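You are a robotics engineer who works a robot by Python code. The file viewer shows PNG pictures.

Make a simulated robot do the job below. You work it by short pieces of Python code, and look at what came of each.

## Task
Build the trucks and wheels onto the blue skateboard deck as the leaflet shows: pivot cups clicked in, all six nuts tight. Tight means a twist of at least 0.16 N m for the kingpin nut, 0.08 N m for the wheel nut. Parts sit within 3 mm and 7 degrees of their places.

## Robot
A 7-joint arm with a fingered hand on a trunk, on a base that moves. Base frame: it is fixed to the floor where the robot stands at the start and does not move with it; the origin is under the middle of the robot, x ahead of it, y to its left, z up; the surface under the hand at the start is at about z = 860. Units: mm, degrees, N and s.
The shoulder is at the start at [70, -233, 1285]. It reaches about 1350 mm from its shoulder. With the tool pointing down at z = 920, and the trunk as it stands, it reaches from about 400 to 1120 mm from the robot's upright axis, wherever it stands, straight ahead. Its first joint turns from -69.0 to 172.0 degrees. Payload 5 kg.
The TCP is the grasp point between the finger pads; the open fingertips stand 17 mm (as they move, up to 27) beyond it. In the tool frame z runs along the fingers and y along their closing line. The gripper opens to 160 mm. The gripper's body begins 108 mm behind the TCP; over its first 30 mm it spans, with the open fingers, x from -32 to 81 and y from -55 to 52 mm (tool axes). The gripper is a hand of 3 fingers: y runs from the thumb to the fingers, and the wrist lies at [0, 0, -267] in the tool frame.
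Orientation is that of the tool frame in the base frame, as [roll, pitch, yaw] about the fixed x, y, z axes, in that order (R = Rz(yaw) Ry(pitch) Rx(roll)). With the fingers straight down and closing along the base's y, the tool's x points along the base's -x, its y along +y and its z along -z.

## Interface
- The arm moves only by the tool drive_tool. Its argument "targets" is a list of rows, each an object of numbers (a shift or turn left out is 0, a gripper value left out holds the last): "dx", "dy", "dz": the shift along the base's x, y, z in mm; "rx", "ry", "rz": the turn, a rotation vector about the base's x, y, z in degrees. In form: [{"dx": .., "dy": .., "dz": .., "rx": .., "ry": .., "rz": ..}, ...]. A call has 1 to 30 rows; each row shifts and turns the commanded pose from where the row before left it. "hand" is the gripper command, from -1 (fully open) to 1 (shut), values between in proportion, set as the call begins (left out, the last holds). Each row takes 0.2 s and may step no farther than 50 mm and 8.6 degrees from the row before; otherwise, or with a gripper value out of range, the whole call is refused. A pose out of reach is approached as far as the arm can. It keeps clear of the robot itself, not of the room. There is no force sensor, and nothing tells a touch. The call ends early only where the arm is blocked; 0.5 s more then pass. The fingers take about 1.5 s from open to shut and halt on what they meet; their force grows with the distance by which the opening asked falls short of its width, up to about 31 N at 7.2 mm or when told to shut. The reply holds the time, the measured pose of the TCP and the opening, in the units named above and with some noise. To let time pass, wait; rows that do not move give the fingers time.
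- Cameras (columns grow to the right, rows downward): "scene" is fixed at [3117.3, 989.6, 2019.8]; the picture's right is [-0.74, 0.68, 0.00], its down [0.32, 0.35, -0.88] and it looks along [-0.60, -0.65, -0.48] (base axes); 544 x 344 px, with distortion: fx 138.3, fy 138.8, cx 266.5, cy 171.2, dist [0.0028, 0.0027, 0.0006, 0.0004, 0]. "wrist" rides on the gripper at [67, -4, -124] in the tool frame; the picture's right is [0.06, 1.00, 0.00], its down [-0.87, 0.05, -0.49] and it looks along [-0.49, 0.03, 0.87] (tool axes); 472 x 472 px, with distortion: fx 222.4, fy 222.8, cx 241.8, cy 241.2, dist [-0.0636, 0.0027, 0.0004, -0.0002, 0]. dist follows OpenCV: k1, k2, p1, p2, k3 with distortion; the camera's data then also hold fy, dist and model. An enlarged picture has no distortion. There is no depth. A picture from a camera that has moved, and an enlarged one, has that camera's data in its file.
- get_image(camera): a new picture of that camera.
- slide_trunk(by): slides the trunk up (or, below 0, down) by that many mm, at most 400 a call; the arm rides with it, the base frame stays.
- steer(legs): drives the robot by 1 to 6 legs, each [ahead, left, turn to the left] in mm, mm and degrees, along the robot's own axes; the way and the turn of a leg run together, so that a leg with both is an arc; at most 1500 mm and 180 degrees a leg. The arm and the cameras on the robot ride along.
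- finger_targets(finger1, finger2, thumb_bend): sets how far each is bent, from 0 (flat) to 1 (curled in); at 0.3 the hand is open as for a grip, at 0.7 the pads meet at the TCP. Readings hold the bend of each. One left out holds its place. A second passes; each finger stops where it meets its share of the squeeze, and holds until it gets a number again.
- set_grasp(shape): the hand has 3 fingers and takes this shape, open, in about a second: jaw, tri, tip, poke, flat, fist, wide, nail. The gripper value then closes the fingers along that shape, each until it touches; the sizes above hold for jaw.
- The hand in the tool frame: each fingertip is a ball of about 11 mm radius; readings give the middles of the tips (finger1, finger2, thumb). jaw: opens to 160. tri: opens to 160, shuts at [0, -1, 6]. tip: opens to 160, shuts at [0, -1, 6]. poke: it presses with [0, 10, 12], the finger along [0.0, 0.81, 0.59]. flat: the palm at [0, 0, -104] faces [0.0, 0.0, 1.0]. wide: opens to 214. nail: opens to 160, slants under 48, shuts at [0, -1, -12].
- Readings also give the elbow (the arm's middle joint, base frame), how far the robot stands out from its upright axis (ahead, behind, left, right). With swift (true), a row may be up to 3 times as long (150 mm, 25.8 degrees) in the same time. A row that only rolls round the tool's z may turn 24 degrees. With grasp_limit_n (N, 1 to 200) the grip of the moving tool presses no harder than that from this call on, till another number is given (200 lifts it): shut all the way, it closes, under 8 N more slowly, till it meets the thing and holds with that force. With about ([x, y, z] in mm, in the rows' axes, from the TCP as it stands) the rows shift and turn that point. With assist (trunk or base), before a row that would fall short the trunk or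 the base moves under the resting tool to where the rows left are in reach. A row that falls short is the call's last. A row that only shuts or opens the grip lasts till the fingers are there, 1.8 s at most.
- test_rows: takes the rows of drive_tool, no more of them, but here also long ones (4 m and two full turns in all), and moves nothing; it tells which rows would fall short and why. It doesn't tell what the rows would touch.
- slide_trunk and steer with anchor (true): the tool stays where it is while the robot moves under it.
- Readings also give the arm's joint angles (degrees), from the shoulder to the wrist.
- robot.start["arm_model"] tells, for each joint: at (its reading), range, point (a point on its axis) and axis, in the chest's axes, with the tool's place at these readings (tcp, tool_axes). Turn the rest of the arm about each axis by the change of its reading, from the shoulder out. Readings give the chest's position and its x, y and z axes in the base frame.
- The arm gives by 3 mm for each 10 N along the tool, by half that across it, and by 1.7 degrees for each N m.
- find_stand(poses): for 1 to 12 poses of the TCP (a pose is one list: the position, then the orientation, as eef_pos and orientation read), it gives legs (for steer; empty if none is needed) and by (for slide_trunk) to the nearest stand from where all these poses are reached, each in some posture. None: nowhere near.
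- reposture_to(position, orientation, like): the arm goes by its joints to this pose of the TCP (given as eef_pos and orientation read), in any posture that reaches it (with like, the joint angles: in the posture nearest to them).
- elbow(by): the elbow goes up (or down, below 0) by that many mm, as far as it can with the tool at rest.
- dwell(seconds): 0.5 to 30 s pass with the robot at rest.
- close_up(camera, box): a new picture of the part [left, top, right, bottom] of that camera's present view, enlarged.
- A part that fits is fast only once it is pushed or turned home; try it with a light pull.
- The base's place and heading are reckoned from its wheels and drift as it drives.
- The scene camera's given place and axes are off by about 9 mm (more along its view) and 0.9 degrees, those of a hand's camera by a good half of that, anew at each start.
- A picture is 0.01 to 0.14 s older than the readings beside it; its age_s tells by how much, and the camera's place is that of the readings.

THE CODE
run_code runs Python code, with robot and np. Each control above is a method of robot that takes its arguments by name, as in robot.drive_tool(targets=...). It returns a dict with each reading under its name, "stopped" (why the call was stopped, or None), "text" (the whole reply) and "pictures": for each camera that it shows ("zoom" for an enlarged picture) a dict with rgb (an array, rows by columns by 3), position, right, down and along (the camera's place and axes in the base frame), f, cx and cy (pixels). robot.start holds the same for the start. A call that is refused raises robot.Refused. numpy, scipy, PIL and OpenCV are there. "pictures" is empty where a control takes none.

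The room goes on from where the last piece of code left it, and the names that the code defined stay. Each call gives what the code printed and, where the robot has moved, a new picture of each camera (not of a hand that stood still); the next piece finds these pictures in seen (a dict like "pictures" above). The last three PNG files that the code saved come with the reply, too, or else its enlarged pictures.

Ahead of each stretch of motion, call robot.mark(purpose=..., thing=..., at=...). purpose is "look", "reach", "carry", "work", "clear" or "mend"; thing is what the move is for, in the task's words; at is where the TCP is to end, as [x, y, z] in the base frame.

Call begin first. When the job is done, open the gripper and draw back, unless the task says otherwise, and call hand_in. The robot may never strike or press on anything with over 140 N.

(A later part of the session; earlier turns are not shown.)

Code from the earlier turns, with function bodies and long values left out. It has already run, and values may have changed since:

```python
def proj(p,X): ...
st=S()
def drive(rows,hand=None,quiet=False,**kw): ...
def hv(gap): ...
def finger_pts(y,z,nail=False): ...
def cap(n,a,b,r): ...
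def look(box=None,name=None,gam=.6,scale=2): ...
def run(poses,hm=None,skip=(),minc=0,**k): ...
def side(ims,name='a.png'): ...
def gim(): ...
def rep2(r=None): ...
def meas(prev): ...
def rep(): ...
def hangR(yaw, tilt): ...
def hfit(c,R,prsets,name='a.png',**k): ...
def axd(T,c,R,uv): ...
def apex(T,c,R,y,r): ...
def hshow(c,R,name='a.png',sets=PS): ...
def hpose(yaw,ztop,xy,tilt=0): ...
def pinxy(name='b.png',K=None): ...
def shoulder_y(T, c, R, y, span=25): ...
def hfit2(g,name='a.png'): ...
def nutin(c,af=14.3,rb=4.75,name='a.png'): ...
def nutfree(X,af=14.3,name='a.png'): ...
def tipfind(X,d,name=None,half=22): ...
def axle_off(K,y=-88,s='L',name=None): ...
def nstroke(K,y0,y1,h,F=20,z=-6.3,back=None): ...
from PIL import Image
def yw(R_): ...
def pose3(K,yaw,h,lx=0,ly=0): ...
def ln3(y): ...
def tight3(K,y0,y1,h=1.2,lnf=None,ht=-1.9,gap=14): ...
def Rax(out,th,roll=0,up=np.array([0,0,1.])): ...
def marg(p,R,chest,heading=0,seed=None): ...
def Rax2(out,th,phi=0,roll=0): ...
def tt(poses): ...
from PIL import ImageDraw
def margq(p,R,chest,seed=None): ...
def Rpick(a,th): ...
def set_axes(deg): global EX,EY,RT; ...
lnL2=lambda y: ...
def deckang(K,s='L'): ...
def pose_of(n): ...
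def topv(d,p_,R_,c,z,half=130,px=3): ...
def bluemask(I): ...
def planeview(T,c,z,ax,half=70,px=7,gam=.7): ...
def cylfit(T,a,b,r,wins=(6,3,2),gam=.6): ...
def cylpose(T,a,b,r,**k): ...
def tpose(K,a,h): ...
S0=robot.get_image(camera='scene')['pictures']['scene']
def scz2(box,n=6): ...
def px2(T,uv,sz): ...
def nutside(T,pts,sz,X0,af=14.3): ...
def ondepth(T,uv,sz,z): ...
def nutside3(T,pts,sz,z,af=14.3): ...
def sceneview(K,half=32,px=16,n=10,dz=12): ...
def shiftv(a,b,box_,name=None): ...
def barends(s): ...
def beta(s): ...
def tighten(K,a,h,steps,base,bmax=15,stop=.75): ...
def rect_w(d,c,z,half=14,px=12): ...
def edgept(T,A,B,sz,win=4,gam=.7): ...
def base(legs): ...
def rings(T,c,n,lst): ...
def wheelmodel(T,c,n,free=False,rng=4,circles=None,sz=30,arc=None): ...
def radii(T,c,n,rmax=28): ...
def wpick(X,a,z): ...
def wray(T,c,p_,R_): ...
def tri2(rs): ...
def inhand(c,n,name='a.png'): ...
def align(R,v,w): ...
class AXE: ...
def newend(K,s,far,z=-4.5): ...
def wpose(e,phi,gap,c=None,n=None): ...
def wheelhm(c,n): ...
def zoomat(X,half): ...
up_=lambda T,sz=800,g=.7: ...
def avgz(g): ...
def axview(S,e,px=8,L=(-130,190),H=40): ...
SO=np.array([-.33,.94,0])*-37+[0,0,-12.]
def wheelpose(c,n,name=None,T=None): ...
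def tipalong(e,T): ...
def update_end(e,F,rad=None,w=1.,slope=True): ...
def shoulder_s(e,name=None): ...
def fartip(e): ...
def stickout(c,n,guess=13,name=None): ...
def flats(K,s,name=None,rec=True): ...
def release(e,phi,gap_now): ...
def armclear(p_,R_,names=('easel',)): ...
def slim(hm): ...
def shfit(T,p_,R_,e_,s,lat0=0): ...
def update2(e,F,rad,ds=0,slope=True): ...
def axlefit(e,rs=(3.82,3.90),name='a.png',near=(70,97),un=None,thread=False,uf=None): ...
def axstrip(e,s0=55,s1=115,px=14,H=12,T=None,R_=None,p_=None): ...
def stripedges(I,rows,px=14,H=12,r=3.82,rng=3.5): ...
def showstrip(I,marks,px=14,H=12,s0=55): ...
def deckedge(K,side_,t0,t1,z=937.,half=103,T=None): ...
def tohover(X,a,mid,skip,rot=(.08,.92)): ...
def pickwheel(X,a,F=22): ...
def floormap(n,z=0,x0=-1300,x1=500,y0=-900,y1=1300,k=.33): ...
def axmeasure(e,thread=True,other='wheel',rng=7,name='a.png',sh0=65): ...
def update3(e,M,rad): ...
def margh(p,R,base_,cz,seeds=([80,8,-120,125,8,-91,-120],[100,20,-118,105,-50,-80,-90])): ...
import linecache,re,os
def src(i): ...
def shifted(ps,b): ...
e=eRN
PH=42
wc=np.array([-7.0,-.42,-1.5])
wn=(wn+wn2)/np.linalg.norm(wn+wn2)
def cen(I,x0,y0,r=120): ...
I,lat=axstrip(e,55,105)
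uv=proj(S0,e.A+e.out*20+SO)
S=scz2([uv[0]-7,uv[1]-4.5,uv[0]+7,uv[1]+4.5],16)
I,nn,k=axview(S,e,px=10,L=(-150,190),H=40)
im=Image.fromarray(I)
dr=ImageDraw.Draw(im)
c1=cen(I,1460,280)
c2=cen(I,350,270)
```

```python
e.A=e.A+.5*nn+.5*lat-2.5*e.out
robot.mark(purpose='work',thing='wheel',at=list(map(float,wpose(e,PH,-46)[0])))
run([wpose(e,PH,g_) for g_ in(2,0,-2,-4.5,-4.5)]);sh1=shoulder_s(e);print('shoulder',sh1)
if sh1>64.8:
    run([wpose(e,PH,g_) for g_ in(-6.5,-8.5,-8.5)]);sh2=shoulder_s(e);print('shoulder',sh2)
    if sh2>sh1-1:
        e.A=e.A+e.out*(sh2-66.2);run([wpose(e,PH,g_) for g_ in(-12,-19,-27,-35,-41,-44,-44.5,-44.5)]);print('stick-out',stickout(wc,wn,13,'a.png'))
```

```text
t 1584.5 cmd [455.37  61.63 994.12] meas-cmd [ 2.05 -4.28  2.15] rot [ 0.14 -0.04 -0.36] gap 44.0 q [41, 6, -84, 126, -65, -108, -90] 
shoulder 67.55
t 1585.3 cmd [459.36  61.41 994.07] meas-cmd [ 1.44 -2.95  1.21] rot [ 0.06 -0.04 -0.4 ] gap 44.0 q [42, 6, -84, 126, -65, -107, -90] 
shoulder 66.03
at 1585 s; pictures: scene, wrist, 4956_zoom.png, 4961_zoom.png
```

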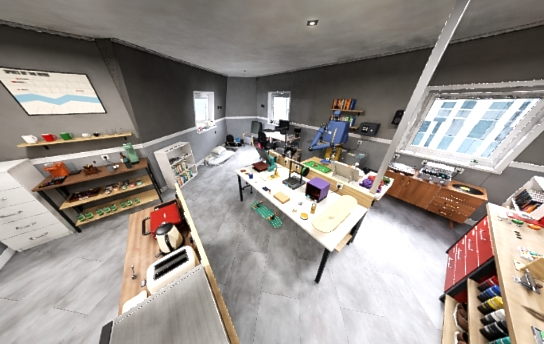

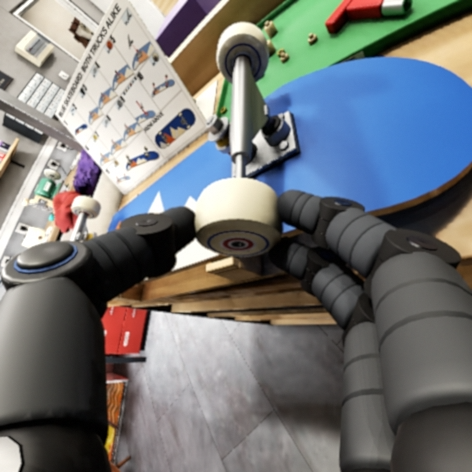

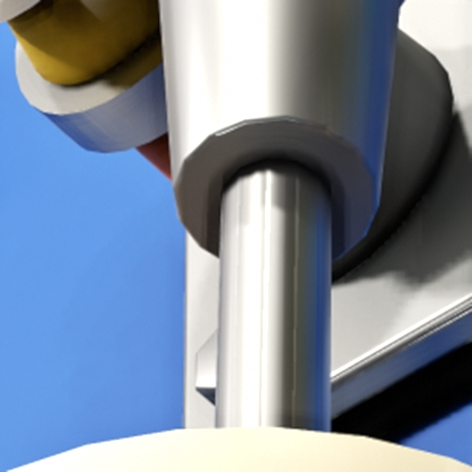

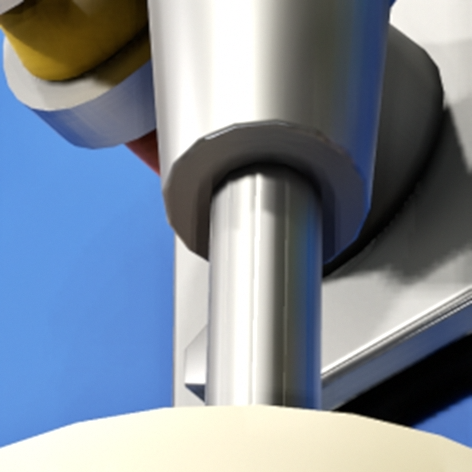

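```python
run([wpose(e,PH,g_) for g_ in(-11,-14,-14)]);sh3=shoulder_s(e);print('shoulder',sh3)
if sh3>64.5:
    e.A=e.A+e.out*(sh3-66.2);run([wpose(e,PH,g_) for g_ in(-19,-27,-35,-41,-43.5,-44,-44)]);print('stick-out',stickout(wc,wn,12,'a.png'))
```

```text
t 1586.2 cmd [464.85  61.11 994.  ] meas-cmd [ 0.88 -2.78  1.91] rot [ 0.14  0.03 -0.37] gap 44.0 q [42, 7, -84, 126, -66, -106, -90] 
shoulder 66.3
t 1587.7 cmd [494.7   59.48 993.61] meas-cmd [ 2.06 -1.91  2.44] rot [ 0.11 -0.04 -0.38] gap 43.4 q [45, 7, -83, 124, -67, -103, -87] 
stick-out 14.45
at 1588 s; pictures: scene, wrist, a.png
```

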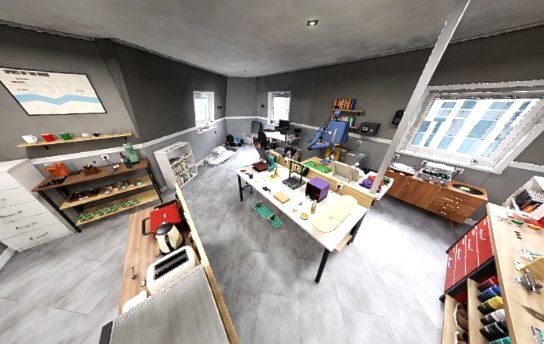

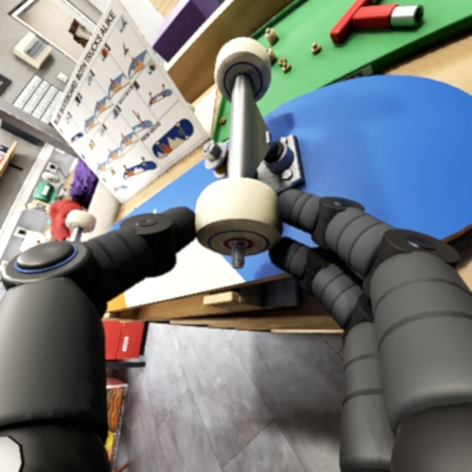

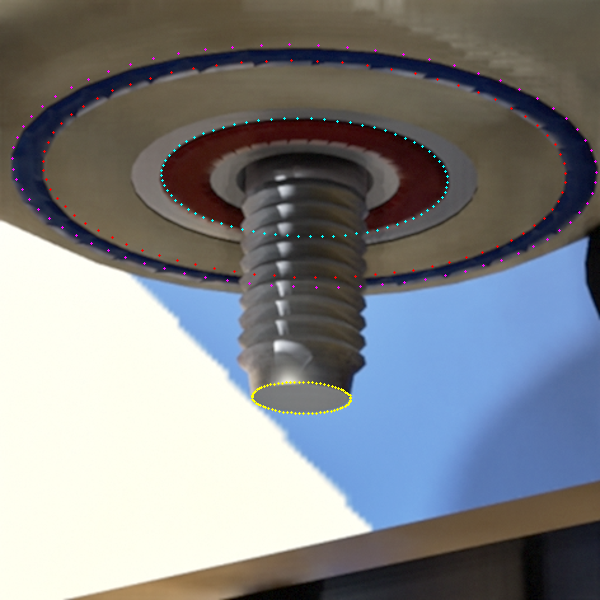

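```python
robot.mark(purpose='clear',thing='wheel',at=list(map(float,st.p-st.R.apply([0,0,50]))))
drive([dict(dz=0),dict(dz=0)],hand=hv(66),quiet=True);look();print(st.last['fingertips']);eRN=e;cap('wheelRN',e.A+e.out*81,e.A+e.out*81.1,29)
print('stick-out',stickout(wc,wn,14,'b.png'))
side([Image.open('tip%d.png'%i).resize((600,600)) for i in range(3)],'a.png')
```

```text
[[14.5, 43.8, 6.1], [-15.2, 43.4, 5.5], [1.1, -45.3, 5.1]]
stick-out 14.15
at 1589 s; pictures: scene, wrist, b.png, a.png
```

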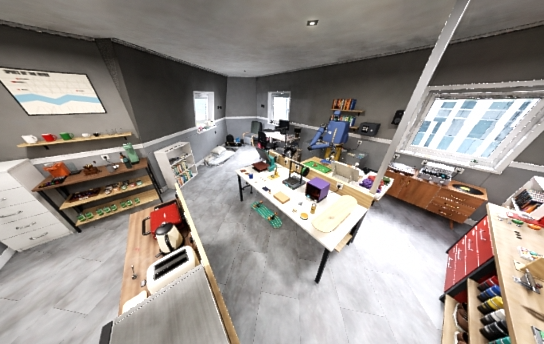

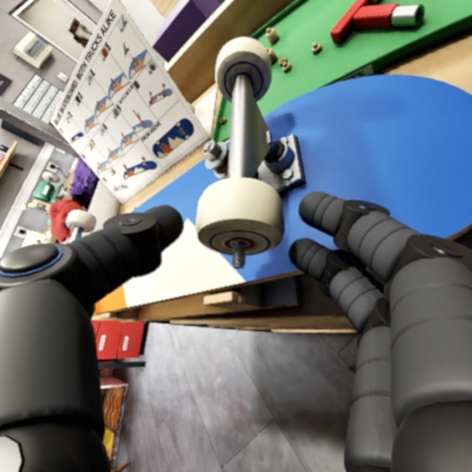

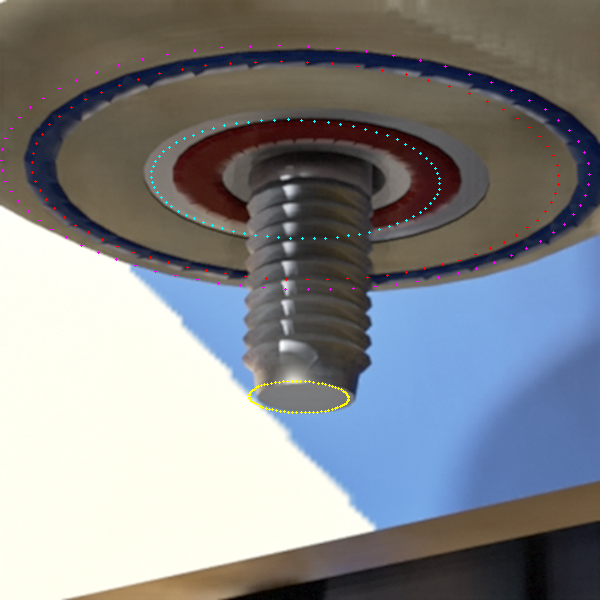

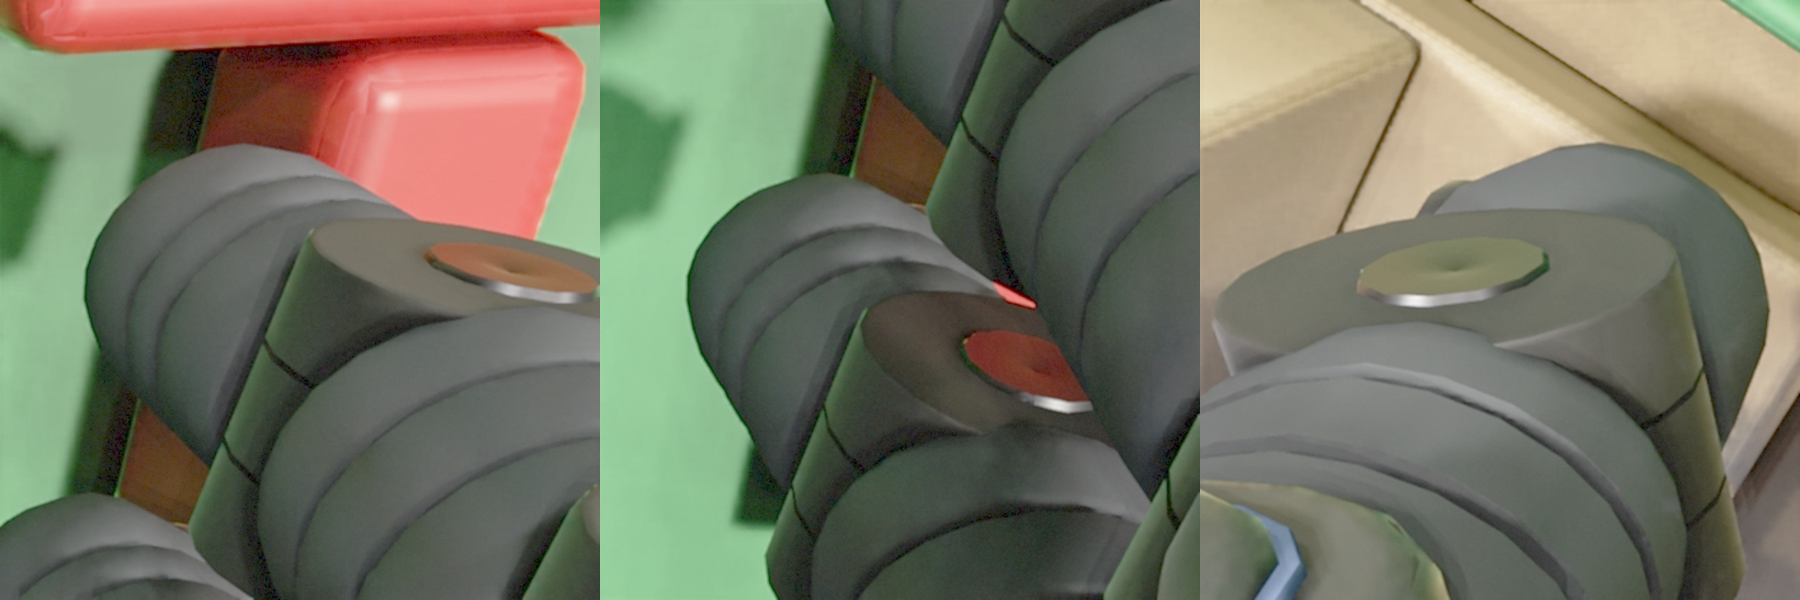

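```python
for l in st.log:
    r_=l[2];t_=r_['fingertips']
    if r_['shape']=='nail' and abs(t_[2][1])<21: print(round(r_['clock']),l[0].round(0).astype(int).tolist(),round(yw(l[1])),[[round(v) for v in t] for t in t_],r_['bend'])
```

```text
3 [[15, 14, -12], [-15, 13, -12], [-1, -16, -12]] [0.73, 0.73, 0.59]
1034 [621, 500, 955] 72 [[15, 10, -12], [-15, 10, -11], [-1, -18, -12]] [0.74, 0.74, 0.57]
1035 [621, 500, 960] 72 [[14, 10, -11], [-15, 10, -11], [-1, -18, -12]] [0.74, 0.74, 0.57]
1036 [621, 500, 971] 72 [[14, 10, -11], [-15, 10, -11], [-1, -18, -12]] [0.74, 0.74, 0.57]
1037 [621, 500, 955] 72 [[14, 10, -11], [-15, 10, -11], [0, -21, -12]] [0.74, 0.74, 0.57]
1038 [621, 500, 955] 72 [[16, 17, -11], [-15, 17, -11], [0, -21, -12]] [0.72, 0.72, 0.56]
1039 [623, 500, 962] 60 [[15, 18, -11], [-15, 17, -11], [0, -20, -12]] [0.72, 0.72, 0.57]
1040 [623, 500, 962] 60 [[15, 5, -13], [-15, 5, -14], [0, -7, -15]] [0.76, 0.76, 0.85]
1042 [623, 500, 946] 60 [[15, 4, -15], [-15, 3, -16], [0, -4, -16]] [0.77, 0.77, 0.86]
1043 [623, 500, 940] 60 [[15, 4, -15], [-14, 3, -16], [0, -5, -18]] [0.78, 0.78, 0.87]
1044 [623, 500, 959] 60 [[15, 4, -13], [-16, 4, -13], [0, -4, -15]] [0.77, 0.77, 0.85]
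1049 [621, 500, 954] 60 [[14, 9, -12], [-15, 12, -10], [0, -20, -14]] [0.75, 0.74, 0.57]
1050 [621, 500, 959] 60 [[15, 8, -13], [-16, 6, -12], [-1, -15, -14]] [0.75, 0.75, 0.59]
1051 [621, 500, 959] 60 [[15, 19, -12], [-14, 19, -11], [0, -20, -13]] [0.71, 0.71, 0.56]
1051 [621, 500, 955] 60 [[15, 19, -12], [-14, 19, -11], [0, -20, -13]] [0.71, 0.71, 0.56]
1053 [621, 500, 955] 60 [[15, 9, -13], [-16, 12, -12], [0, -19, -13]] [0.75, 0.73, 0.57]
1054 [621, 500, 956] 60 [[15, 8, -13], [-14, 10, -12], [0, -16, -13]] [0.75, 0.74, 0.58]
1055 [621, 500, 960] 60 [[15, 8, -13], [-15, 10, -11], [0, -16, -13]] [0.75, 0.74, 0.58]
1056 [621, 500, 977] 60 [[15, 7, -12], [-15, 7, -12], [0, -11, -14]] [0.75, 0.75, 0.84]
1061 [619, 497, 958] 76 [[15, 9, -13], [-15, 10, -12], [0, -18, -13]] [0.75, 0.74, 0.58]
1063 [622, 499, 972] 66 [[15, 9, -12], [-14, 10, -12], [0, -17, -13]] [0.75, 0.74, 0.58]
1064 [622, 499, 955] 66 [[15, 9, -12], [-14, 10, -12], [0, -17, -13]] [0.75, 0.74, 0.58]
1066 [622, 499, 955] 66 [[15, 17, -11], [-15, 17, -12], [0, -18, -13]] [0.72, 0.72, 0.58]
1068 [623, 500, 962] 60 [[15, 7, -13], [-15, 7, -13], [0, -10, -14]] [0.76, 0.76, 0.85]
1070 [623, 500, 939] 60 [[14, 3, -16], [-14, 2, -17], [0, -4, -16]] [0.78, 0.78, 0.87]
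1072 [623, 500, 960] 60 [[14, 4, -13], [-15, 4, -13], [-1, -5, -16]] [0.77, 0.77, 0.85]
1077 [621, 499, 955] 60 [[15, 6, -14], [-15, 10, -11], [0, -15, -13]] [0.76, 0.74, 0.86]
1078 [621, 499, 956] 60 [[14, 6, -14], [-15, 9, -11], [0, -13, -14]] [0.76, 0.75, 0.86]
1081 [621, 499, 954] 60 [[14, 7, -12], [-15, 10, -11], [0, -18, -13]] [0.75, 0.74, 0.58]
1082 [621, 499, 957] 60 [[14, 7, -12], [-15, 10, -11], [0, -18, -13]] [0.75, 0.74, 0.58]
1083 [622, 499, 989] 60 [[14, 7, -12], [-15, 10, -11], [0, -17, -13]] [0.75, 0.74, 0.58]
1085 [622, 499, 955] 60 [[14, 7, -12], [-15, 10, -11], [0, -19, -14]] [0.76, 0.74, 0.58]
1088 [622, 499, 962] 60 [[15, 5, -13], [-15, 4, -13], [1, -7, -15]] [0.76, 0.76, 0.85]
1092 [622, 500, 939] 60 [[15, 3, -15], [-15, 4, -16], [0, -3, -17]] [0.78, 0.78, 0.87]
1093 [622, 500, 960] 60 [[16, 5, -13], [-15, 4, -14], [0, -5, -15]] [0.77, 0.77, 0.85]
1098 [621, 500, 954] 60 [[15, 10, -12], [-15, 12, -11], [0, -18, -13]] [0.75, 0.74, 0.58]
1099 [621, 500, 955] 60 [[15, 9, -12], [-15, 12, -11], [0, -18, -13]] [0.75, 0.74, 0.58]
1099 [621, 500, 956] 60 [[15, 9, -12], [-15, 12, -10], [0, -18, -13]] [0.75, 0.74, 0.58]
1100 [621, 500, 960] 60 [[15, 9, -12], [-14, 11, -11], [-1, -17, -14]] [0.75, 0.74, 0.58]
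1102 [621, 500, 956] 60 [[15, 6, -12], [-15, 7, -13], [0, -16, -13]] [0.75, 0.76, 0.59]
1105 [622, 500, 954] 60 [[15, 10, -11], [-16, 12, -11], [-1, -18, -13]] [0.74, 0.74, 0.58]
1106 [622, 500, 958] 60 [[15, 10, -11], [-16, 12, -11], [-1, -18, -13]] [0.74, 0.74, 0.58]
1108 [622, 500, 1035] 60 [[15, 10, -11], [-16, 12, -11], [-1, -18, -13]] [0.74, 0.74, 0.58]
1111 [622, 500, 955] 60 [[15, 10, -11], [-16, 12, -11], [-1, -18, -13]] [0.74, 0.74, 0.58]
1115 [622, 500, 962] 60 [[15, 4, -14], [-15, 4, -13], [0, -6, -15]] [0.77, 0.77, 0.86]
1118 [622, 500, 940] 60 [[15, 3, -16], [-15, 3, -16], [0, -5, -18]] [0.78, 0.78, 0.88]
1118 [622, 500, 937] 60 [[15, 2, -16], [-15, 3, -17], [0, -5, -18]] [0.78, 0.78, 0.88]
1119 [622, 500, 934] 60 [[15, 3, -16], [-15, 3, -17], [0, -5, -18]] [0.78, 0.78, 0.88]
1119 [622, 500, 932] 60 [[15, 3, -16], [-15, 3, -18], [0, -4, -18]] [0.78, 0.78, 0.89]
1122 [622, 500, 960] 60 [[15, 4, -13], [-16, 4, -13], [0, -6, -14]] [0.77, 0.77, 0.85]
1126 [622, 501, 954] 60 [[15, 10, -13], [-15, 11, -12], [-1, -19, -13]] [0.74, 0.74, 0.58]
1126 [622, 501, 955] 60 [[15, 10, -13], [-15, 11, -12], [0, -19, -12]] [0.74, 0.74, 0.58]
1127 [622, 501, 955] 60 [[15, 10, -13], [-15, 11, -12], [0, -18, -12]] [0.74, 0.74, 0.58]
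1127 [622, 501, 956] 60 [[15, 10, -13], [-15, 11, -12], [0, -18, -12]] [0.74, 0.74, 0.58]
1128 [622, 501, 956] 60 [[15, 10, -13], [-15, 11, -12], [0, -19, -13]] [0.74, 0.74, 0.58]
1129 [622, 501, 957] 60 [[15, 9, -11], [-15, 11, -12], [0, -19, -13]] [0.74, 0.74, 0.58]
1129 [622, 501, 957] 60 [[15, 9, -11], [-15, 11, -12], [0, -19, -13]] [0.74, 0.74, 0.58]
1130 [622, 501, 959] 60 [[15, 9, -11], [-15, 11, -12], [0, -19, -13]] [0.74, 0.74, 0.58]
1131 [622, 501, 957] 60 [[15, 9, -11], [-15, 11, -12], [0, -19, -13]] [0.74, 0.74, 0.58]
1134 [622, 500, 954] 60 [[15, 10, -13], [-15, 10, -11], [0, -16, -12]] [0.75, 0.74, 0.58]
1136 [622, 500, 960] 60 [[15, 8, -12], [-15, 10, -11], [0, -16, -12]] [0.75, 0.74, 0.59]
1137 [623, 500, 984] 60 [[15, 8, -12], [-15, 10, -11], [0, -16, -12]] [0.75, 0.74, 0.59]
1139 [623, 500, 955] 60 [[15, 8, -12], [-15, 10, -11], [0, -17, -12]] [0.75, 0.74, 0.59]
1153 [622, 500, 954] 60 [[15, 10, -12], [-15, 12, -11], [0, -18, -12]] [0.74, 0.73, 0.58]
1154 [622, 500, 955] 60 [[15, 10, -12], [-15, 12, -11], [1, -18, -13]] [0.74, 0.73, 0.58]
1155 [622, 500, 956] 60 [[15, 10, -12], [-15, 12, -11], [1, -18, -13]] [0.74, 0.73, 0.58]
1209 [938, -245, 865] 66 [[15, 14, -12], [-15, 15, -12], [0, -16, -13]] [0.73, 0.73, 0.59]
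1210 [938, -245, 865] 66 [[15, 12, -13], [-15, 10, -12], [0, -15, -13]] [0.74, 0.75, 0.6]
1211 [938, -245, 887] 66 [[15, 6, -12], [-15, 6, -12], [0, -10, -14]] [0.76, 0.76, 0.84]
1216 [936, -245, 862] 66 [[15, 8, -12], [-15, 9, -11], [0, -16, -14]] [0.75, 0.75, 0.59]
1218 [936, -245, 891] 66 [[15, 8, -12], [-15, 8, -12], [0, -16, -13]] [0.75, 0.75, 0.6]
1223 [621, 460, 1009] 103 [[14, 7, -11], [-15, 8, -12], [0, -15, -14]] [0.75, 0.75, 0.6]
1225 [622, 460, 991] 103 [[14, 7, -11], [-14, 8, -11], [1, -14, -14]] [0.75, 0.75, 0.86]
1358 [615, 455, 988] 70 [[16, 1, -16], [-14, 16, -10], [0, -13, -13]] [0.79, 0.72, 0.85]
1362 [615, 455, 988] 70 [[15, 2, -16], [-15, 15, -11], [0, -13, -14]] [0.78, 0.72, 0.86]
1366 [615, 455, 988] 68 [[15, 0, -16], [-15, 15, -10], [0, -13, -15]] [0.79, 0.72, 0.86]
1371 [615, 455, 988] 68 [[16, 1, -16], [-15, 15, -11], [0, -14, -13]] [0.79, 0.72, 0.85]
1376 [615, 455, 988] 68 [[16, 5, -14], [-16, 15, -11], [0, -14, -14]] [0.77, 0.72, 0.6]
1380 [615, 455, 988] 68 [[15, 5, -14], [-15, 15, -10], [1, -15, -14]] [0.77, 0.72, 0.6]
1385 [615, 456, 988] 68 [[14, 1, -17], [-15, 15, -10], [0, -13, -13]] [0.79, 0.72, 0.86]
1390 [614, 456, 988] 68 [[15, 1, -16], [-15, 14, -11], [0, -13, -12]] [0.79, 0.72, 0.85]
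1394 [615, 456, 988] 68 [[15, -1, -17], [-15, 16, -9], [0, -13, -14]] [0.79, 0.72, 0.86]
1400 [615, 456, 988] 70 [[15, -1, -16], [-14, 14, -9], [-1, -14, -13]] [0.79, 0.72, 0.85]
1405 [615, 456, 988] 70 [[14, -1, -16], [-15, 15, -9], [0, -14, -13]] [0.79, 0.72, 0.85]
1410 [618, 455, 988] 95 [[15, -1, -17], [-14, 15, -10], [-1, -13, -13]] [0.79, 0.72, 0.85]
1415 [619, 456, 988] 110 [[15, 1, -16], [-15, 15, -10], [0, -14, -14]] [0.79, 0.72, 0.85]
1417 [620, 465, 986] 121 [[15, 17, -12], [-15, 16, -12], [0, -18, -13]] [0.72, 0.72, 0.58]
1419 [619, 463, 986] 106 [[15, -4, -18], [-15, -4, -17], [0, -4, -16]] [0.81, 0.81, 0.85]
1424 [619, 463, 986] 106 [[15, 17, -12], [-15, 17, -12], [0, -19, -13]] [0.72, 0.72, 0.58]
1429 [602, 452, 988] 94 [[15, -1, -17], [-16, 16, -10], [0, -13, -12]] [0.79, 0.72, 0.85]
at 1589 s; pictures: none, as the robot has not moved
```

```python
import glob,json
PJ={}
for f in glob.glob('pics/*.json'):
    d=json.load(open(f));PJ[os.path.basename(f)[:-5]]=d
print(len(PJ),list(PJ['000_wrist'].keys()))
def near_pics(p,R,tol=5):
    c=p+R.apply([67,-4,-124]);out=[]
    for k,d in PJ.items():
        if 'position' in d and np.linalg.norm(np.array(d['position'])-c)<tol: out.append((int(k.split('_')[0]),k,round(d.get('f',d.get('fx',0)))))
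    return sorted(out)
for l in st.log:
    if round(l[2]['clock']) in(1216,1218,1223) and l[2]['shape']=='nail': print(l[2]['clock'],near_pics(l[0],l[1],7))
for y,z in((16,-12.5),(8,-12),(23,-13)):
    J=finger_pts(y,z,True);print(np.round(J,1).tolist(),np.degrees(np.arctan2(*(J[3]-J[2]))))
```

```text
4095 ['position', 'right', 'down', 'along', 'f', 'cx', 'cy', 'fy', 'dist', 'model', 'age_s']
1216.3 [(3695, '3695_wrist', 222), (3696, '3696_wrist', 222), (3697, '3697_zoom', 2014), (3699, '3699_wrist', 222), (3700, '3700_zoom', 2014), (3701, '3701_wrist', 222), (3703, '3703_wrist', 222), (3704, '3704_zoom', 1452), (3705, '3705_wrist', 222), (3718, '3718_wrist', 222), (3719, '3719_wrist', 222), (3720, '3720_zoom', 1746), (3721, '3721_wrist', 222), (3724, '3724_wrist', 222), (3726, '3726_wrist', 222), (3727, '3727_zoom', 1452), (3728, '3728_wrist', 222)]
1217.6 [(3679, '3679_wrist', 222), (3680, '3680_wrist', 222), (3681, '3681_zoom', 2010), (3682, '3682_wrist', 222), (3708, '3708_wrist', 222), (3709, '3709_wrist', 222), (3710, '3710_zoom', 1539), (3711, '3711_wrist', 222), (3713, '3713_wrist', 222), (3714, '3714_zoom', 1744), (3715, '3715_wrist', 222), (3731, '3731_wrist', 222), (3732, '3732_wrist', 222), (3733, '3733_zoom', 1539), (3734, '3734_wrist', 222)]
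1223.0 [(486, '486_wrist', 222), (487, '487_wrist', 222), (488, '488_zoom', 1286), (489, '489_wrist', 222), (490, '490_zoom', 1275), (491, '491_wrist', 222), (492, '492_zoom', 1160), (493, '493_wrist', 222), (494, '494_zoom', 792), (495, '495_wrist', 222), (496, '496_wrist', 222), (497, '497_zoom', 1237), (681, '681_wrist', 222), (682, '682_wrist', 222), (683, '683_zoom', 1288), (684, '684_wrist', 222), (685, '685_zoom', 1278), (686, '686_wrist', 222), (687, '687_zoom', 1041), (688, '688_wrist', 222), (3737, '3737_wrist', 222), (3738, '3738_wrist', 222), (3739, '3739_zoom', 1085), (3740, '3740_wrist', 222), (3741, '3741_wrist', 222), (3742, '3742_zoom', 1291), (3743, '3743_wrist', 222), (3744, '3744_zoom', 1282)]
[[36.0, -113.0], [63.0, -58.3], [42.7, -20.9], [16.0, -12.5]] -72.45012326680607
[[36.0, -113.0], [57.4, -55.9], [34.9, -19.8], [8.0, -12.0]] -73.8525623345444
[[36.0, -113.0], [67.6, -60.9], [49.3, -22.5], [23.0, -13.0]] -70.17991997779446
at 1589 s; pictures: none, as the robot has not moved
```

```python
def g_(k,s=620,gam=.55): return Image.fromarray((255*(np.array(Image.open('pics/%s.png'%k).convert('RGB'))/255.)**gam).astype(np.uint8)).resize((s,s),Image.BICUBIC)
side([g_('3720_zoom'),g_('3727_zoom'),g_('3733_zoom')],'a.png');side([g_('3697_zoom'),g_('3704_zoom'),g_('3710_zoom')],'b.png')
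```

```text
at 1589 s; pictures: a.png, b.png
```

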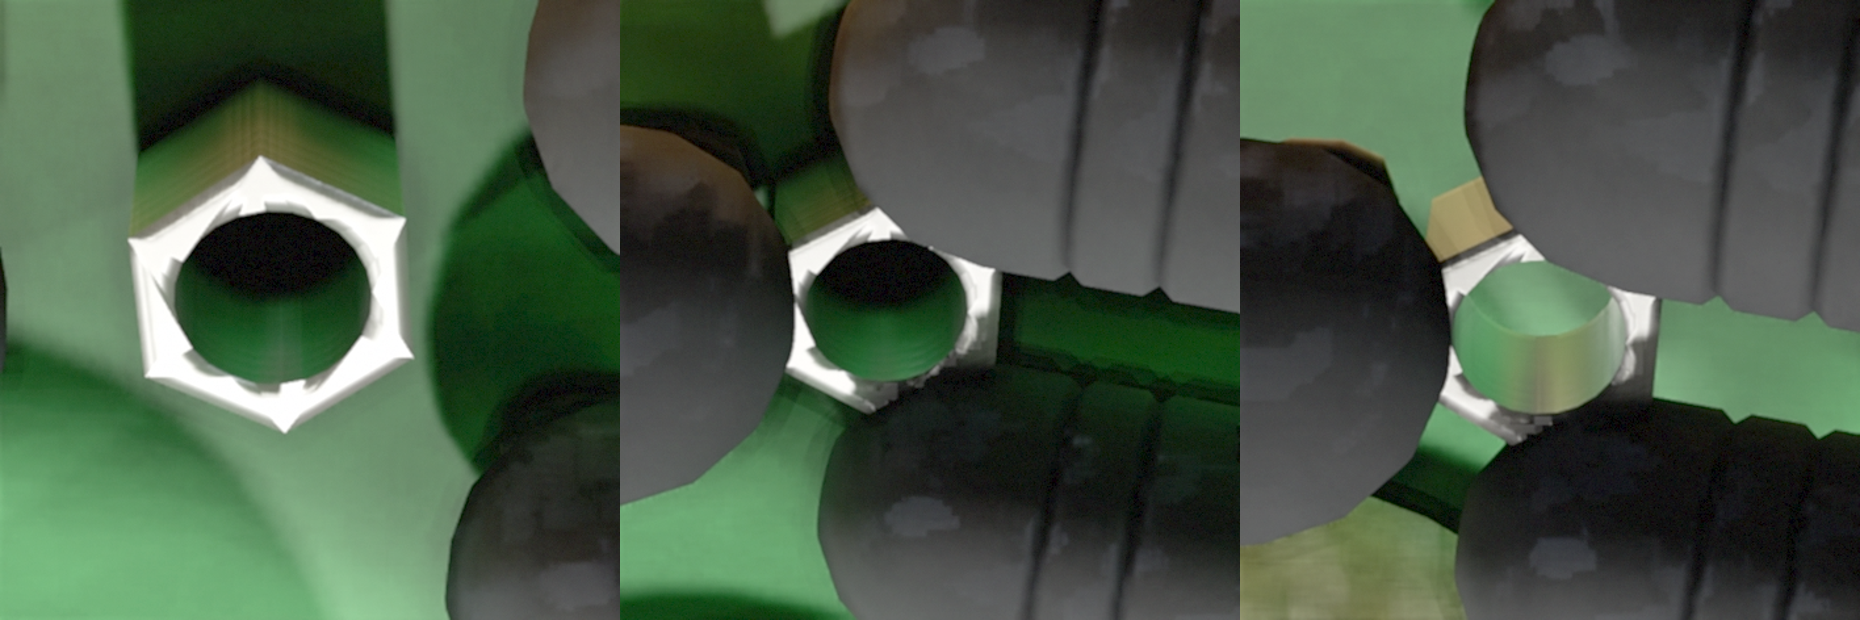

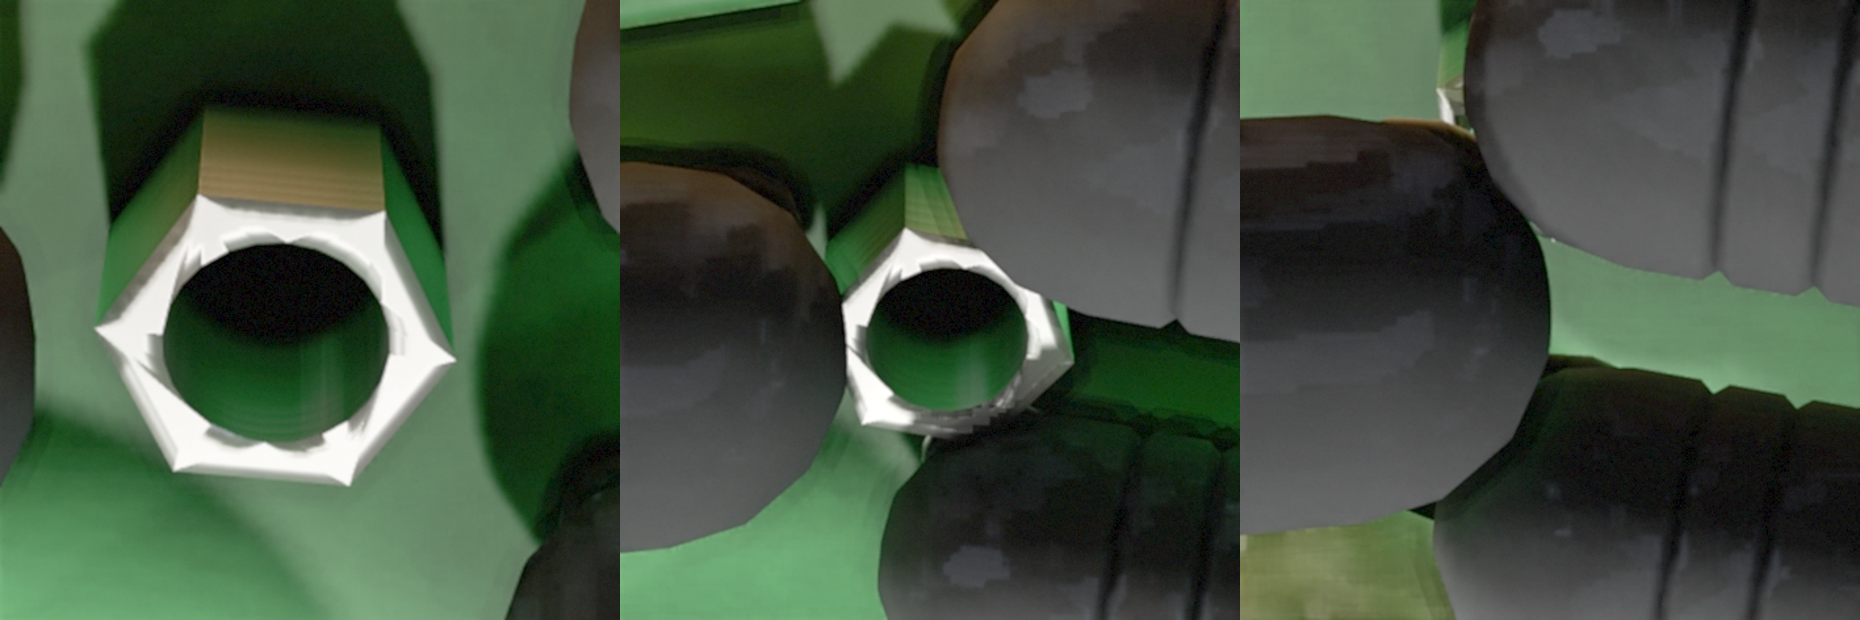

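```python
for l in st.log:
    r_=l[2];t_=r_['fingertips']
    if r_['shape']=='nail' and abs(t_[2][1])<29 and l[0][2]<905 and r_['clock']<1205: print(round(r_['clock'],1),l[0].round(0).astype(int).tolist(),round(yw(l[1])),[[round(v) for v in t] for t in t_],round(r_['eef_pos'][2]-l[0][2],1),[k for n,k,f in near_pics(l[0],l[1],5) if f>900][:4])
```

```text
47.9 [879, -216, 866] 66 [[14, 16, -12], [-15, 15, -12], [-1, -22, -14]] -1.1 ['181_zoom', '187_zoom', '190_zoom']
49.3 [879, -216, 898] 66 [[15, 14, -10], [-14, 15, -11], [0, -21, -13]] -0.4 ['196_zoom', '199_zoom']
111.5 [916, -102, 869] 350 [[14, 28, -12], [-15, 28, -12], [0, -29, -13]] 0.3 ['473_zoom', '476_zoom']
113.2 [916, -102, 869] 350 [[15, 13, -12], [-15, 13, -12], [0, -19, -14]] -1.4 ['473_zoom', '476_zoom']
114.5 [916, -102, 897] 350 [[15, 13, -12], [-15, 13, -12], [0, -19, -13]] -2.8 ['482_zoom']
159.9 [778, -176, 874] 302 [[16, 6, -12], [-16, 6, -12], [0, -11, -14]] -1.5 ['663_zoom']
164.5 [778, -176, 866] 302 [[15, 15, -12], [-15, 15, -12], [0, -21, -13]] -2.1 ['673_zoom']
165.8 [778, -176, 898] 302 [[15, 16, -11], [-15, 16, -11], [0, -21, -13]] -1.8 ['677_zoom']
188.0 [757, 11, 887] 195 [[15, 22, -12], [-15, 23, -12], [0, -27, -13]] -0.5 ['771_zoom', '774_zoom']
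189.5 [757, 11, 866] 195 [[15, 24, -12], [-15, 23, -12], [0, -24, -13]] -2.7 ['764_zoom', '767_zoom']
191.0 [757, 11, 866] 195 [[14, 9, -13], [-15, 11, -12], [0, -14, -13]] -2.4 ['764_zoom', '767_zoom']
192.0 [757, 11, 890] 195 [[14, 9, -13], [-15, 11, -12], [0, -13, -14]] -1.4 ['771_zoom', '774_zoom']
496.1 [855, -206, 866] 85 [[15, 16, -12], [-15, 16, -12], [0, -20, -13]] -1.0 []
497.2 [855, -206, 892] 85 [[15, 16, -12], [-15, 16, -12], [0, -20, -13]] -0.3 ['1744_zoom', '1755_zoom']
570.2 [806, 181, 881] 256 [[15, 24, -11], [-15, 24, -11], [0, -25, -13]] 0.2 ['2101_zoom']
573.0 [853, 169, 869] 251 [[15, 24, -11], [-15, 24, -11], [0, -25, -13]] -0.7 []
574.5 [853, 169, 869] 251 [[14, 14, -12], [-15, 14, -12], [0, -18, -13]] -0.3 []
581.8 [740, 115, 903] 358 [[15, 24, -10], [-15, 24, -11], [0, -26, -13]] -0.3 ['2155_zoom', '2158_zoom']
582.9 [745, 112, 862] 358 [[15, 24, -10], [-15, 24, -11], [0, -26, -13]] -0.5 ['2163_zoom', '2168_zoom']
583.5 [744, 113, 860] 358 [[15, 24, -10], [-15, 24, -11], [0, -26, -13]] 0.1 ['2163_zoom', '2168_zoom']
584.8 [744, 113, 860] 358 [[15, 16, -12], [-15, 14, -12], [0, -19, -14]] 0.2 ['2163_zoom', '2168_zoom']
585.8 [744, 113, 880] 358 [[15, 16, -12], [-15, 14, -12], [0, -19, -14]] -1.9 ['2173_zoom']
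597.9 [792, 47, 866] 179 [[15, 24, -12], [-15, 24, -11], [0, -26, -13]] -1.1 []
599.4 [792, 47, 866] 179 [[15, 14, -11], [-15, 15, -12], [0, -12, -13]] -0.8 []
603.4 [793, 51, 865] 180 [[15, 26, -11], [-15, 25, -10], [1, -27, -12]] -1.0 ['2236_zoom', '2287_zoom', '2290_zoom']
604.7 [793, 51, 865] 180 [[15, 16, -12], [-15, 16, -12], [0, -21, -13]] -1.4 ['2236_zoom', '2287_zoom', '2290_zoom']
637.5 [734, 64, 903] 172 [[15, 5, -12], [-15, 5, -12], [0, -9, -14]] -1.5 ['2265_zoom']
652.5 [793, 54, 904] 180 [[15, 26, -12], [-16, 25, -11], [0, -26, -13]] 0.5 ['2280_zoom']
653.8 [792, 54, 864] 180 [[15, 26, -12], [-16, 25, -11], [0, -26, -13]] -0.2 ['2236_zoom', '2287_zoom', '2290_zoom']
654.9 [792, 54, 864] 180 [[15, 16, -11], [-15, 17, -11], [0, -20, -13]] -0.3 ['2236_zoom', '2287_zoom', '2290_zoom']
655.9 [792, 54, 881] 180 [[16, 17, -12], [-15, 16, -12], [0, -20, -13]] -0.4 ['2295_zoom']
at 1589 s; pictures: none, as the robot has not moved
```

```python
side([g_('2168_zoom'),g_('2173_zoom'),g_('2295_zoom')],'a.png');side([g_('2265_zoom'),g_('767_zoom'),g_('774_zoom')],'b.png')
```

```text
at 1589 s; pictures: a.png, b.png
```

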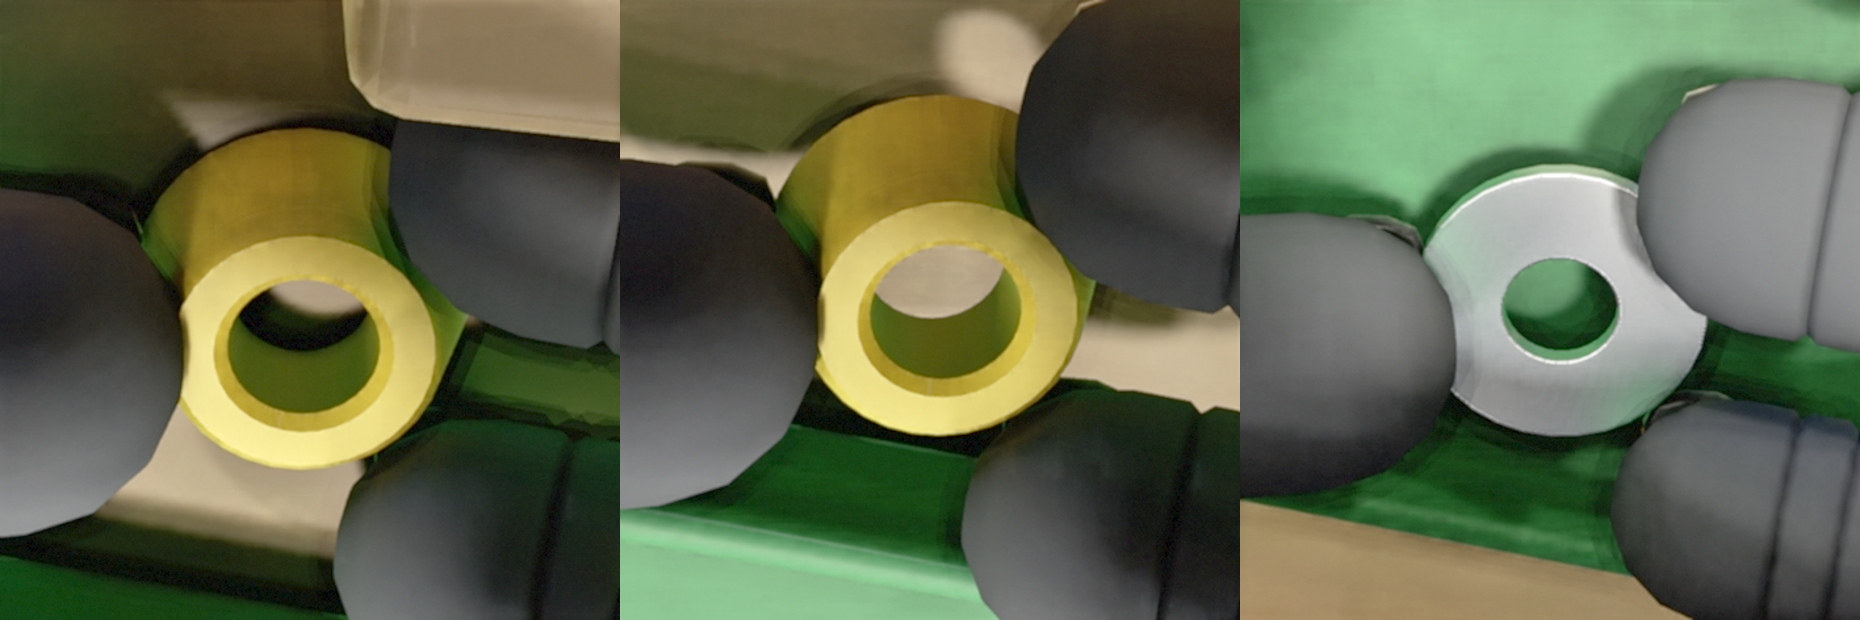

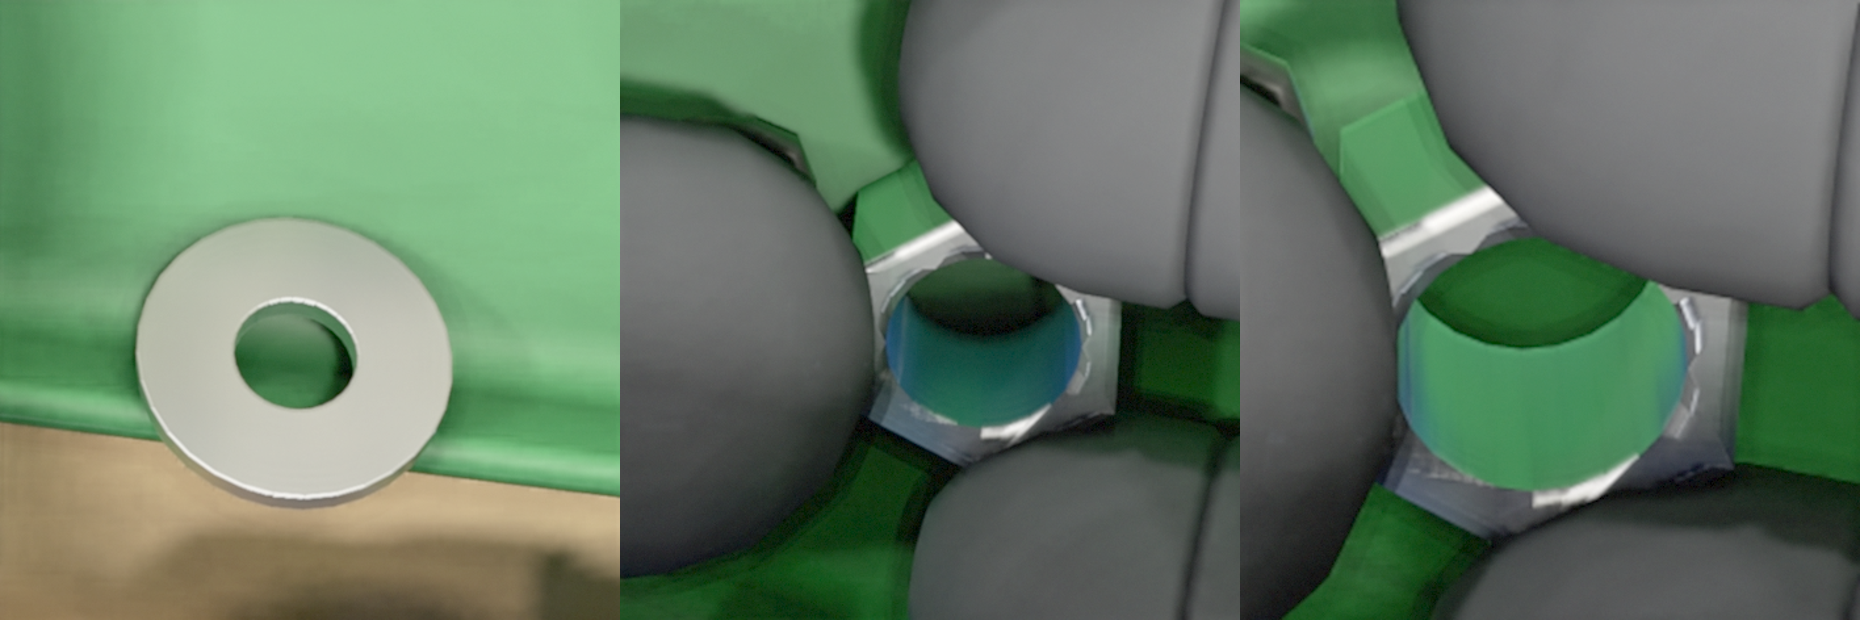

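```python
for l in st.log:
    r_=l[2];t_=r_['fingertips']
    if 1180<r_['clock']<1219 or 180<r_['clock']<188: print(round(r_['clock'],1),r_['shape'],l[0].round(1).tolist(),round(yw(l[1])),[[round(v,1) for v in t] for t in t_],round(r_['eef_pos'][2]-l[0][2],1),[k[:4] for n,k,f in near_pics(l[0],l[1],4) if f>900 and (n>3600 or 700<n<770)][:6])
```

```text
181.0 jaw [751.7, 14.3, 912.0] 194 [[14.7, 21.6, 6.0], [-15.1, 23.5, 6.9], [0.5, -23.8, 4.9]] -2.8 ['722_', '725_', '727_', '729_', '731_', '733_']
182.0 jaw [754.6, 13.6, 884.3] 210 [[14.7, 21.6, 6.0], [-15.1, 23.5, 6.9], [0.5, -23.8, 4.9]] -0.6 ['738_', '743_']
182.7 jaw [754.6, 13.6, 883.6] 210 [[15.4, 14.1, 7.4], [-15.2, 14.7, 6.9], [0.2, -19.0, 6.3]] 1.5 ['738_', '743_']
184.6 jaw [754.6, 13.6, 912.6] 210 [[14.3, 4.2, 4.9], [-15.8, 5.9, 4.9], [-0.9, -9.6, 4.1]] -2.2 ['746_', '750_', '753_', '754_', '755_']
1183.5 jaw [940.8, -242.5, 925.8] 69 [[15.0, 26.1, 6.0], [-15.5, 24.7, 6.1], [0.5, -26.7, 4.5]] -1.7 ['3633']
1185.2 jaw [940.9, -242.4, 902.8] 61 [[15.4, 20.7, 5.3], [-15.4, 19.9, 6.4], [-0.4, -20.7, 5.7]] -1.4 ['3640', '3652', '3656']
1186.3 jaw [940.6, -242.2, 885.9] 61 [[15.4, 20.7, 5.3], [-15.4, 19.9, 6.4], [-0.4, -20.7, 5.7]] -1.2 ['3647', '3676']
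1187.6 jaw [940.6, -242.2, 885.9] 61 [[15.1, 15.5, 5.0], [-15.0, 8.1, 6.3], [-0.1, -14.8, 5.4]] -1.1 ['3647', '3676']
1188.9 jaw [940.6, -242.2, 902.9] 61 [[14.8, 8.2, 6.4], [-15.0, 7.2, 6.1], [0.3, -8.2, 4.8]] 1.1 ['3640', '3652', '3656']
1193.4 jaw [940.6, -242.2, 902.9] 61 [[15.0, 19.7, 6.2], [-14.9, 19.9, 6.3], [-0.1, -21.7, 5.6]] 1.0 ['3640', '3652', '3656']
1194.5 jaw [939.7, -242.4, 884.2] 61 [[15.0, 19.7, 6.2], [-14.9, 19.9, 6.3], [-0.1, -21.7, 5.6]] 0.0 ['3647', '3662', '3668', '3676']
1195.4 jaw [939.7, -242.4, 882.9] 61 [[15.0, 19.7, 6.2], [-14.9, 19.9, 6.3], [-0.3, -21.0, 5.8]] 0.8 ['3647', '3662', '3668', '3676']
1196.2 jaw [939.4, -242.2, 884.6] 61 [[15.0, 19.7, 6.2], [-14.9, 19.9, 6.3], [-0.4, -22.2, 5.0]] -0.4 ['3647', '3662', '3668', '3676']
1197.5 jaw [939.4, -242.2, 884.6] 61 [[14.6, 13.9, 5.3], [-15.5, 8.3, 4.8], [-0.4, -13.9, 4.9]] -0.6 ['3647', '3662', '3668', '3676']
1198.1 jaw [939.4, -242.2, 884.6] 61 [[14.6, 13.8, 7.0], [-14.3, 6.8, 5.2], [0.4, -12.6, 4.7]] -0.6 ['3647', '3662', '3668', '3676']
1199.4 jaw [939.4, -242.2, 891.6] 61 [[15.1, 8.8, 5.4], [-15.0, 8.5, 6.0], [0.0, -8.9, 3.8]] -0.8 ['3681']
1200.6 jaw [936.5, -245.5, 924.0] 66 [[15.5, 6.9, 4.5], [-15.5, 6.2, 4.3], [-0.3, -7.3, 3.8]] -0.7 []
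1206.2 nail [936.5, -245.5, 906.0] 66 [[15.0, 21.6, -12.1], [-15.4, 21.9, -11.8], [0.1, -22.3, -12.9]] -0.5 ['3691']
1208.1 nail [938.1, -245.5, 864.6] 66 [[15.0, 21.8, -12.0], [-15.4, 21.9, -11.8], [0.1, -22.3, -12.9]] -1.0 ['3697', '3700', '3704', '3720']
1208.8 nail [938.1, -245.5, 864.6] 66 [[15.0, 14.3, -11.6], [-15.3, 14.7, -12.4], [0.0, -16.4, -13.0]] -1.1 ['3697', '3700', '3704', '3720']
1209.8 nail [938.1, -245.5, 864.6] 66 [[15.2, 11.6, -12.7], [-14.7, 9.9, -11.8], [0.2, -15.4, -12.7]] -1.0 ['3697', '3700', '3704', '3720']
1211.3 nail [938.1, -245.5, 886.6] 66 [[14.7, 5.9, -11.5], [-15.1, 6.1, -12.0], [-0.5, -9.5, -13.8]] -1.1 ['3668', '3676', '3710', '3714']
1212.4 nail [938.1, -245.5, 886.6] 66 [[15.3, 22.9, -11.3], [-14.9, 22.3, -10.8], [0.3, -24.2, -12.8]] -1.1 ['3668', '3676', '3710', '3714']
1214.2 nail [936.4, -244.7, 862.0] 66 [[13.9, 23.3, -12.0], [-15.2, 23.5, -11.9], [0.3, -24.2, -12.8]] 1.8 []
1214.8 nail [936.0, -244.7, 862.2] 66 [[14.6, 22.6, -12.2], [-15.2, 23.5, -11.9], [0.5, -23.8, -14.0]] 1.6 ['3720']
1216.3 nail [936.0, -244.7, 862.2] 66 [[15.4, 7.8, -12.0], [-14.9, 9.0, -11.4], [-0.1, -16.1, -14.3]] 1.2 ['3720']
1217.6 nail [936.0, -244.7, 891.2] 66 [[15.4, 7.8, -12.0], [-14.7, 7.9, -11.5], [0.2, -15.5, -12.6]] -0.2 ['3733']
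at 1589 s; pictures: none, as the robot has not moved
```

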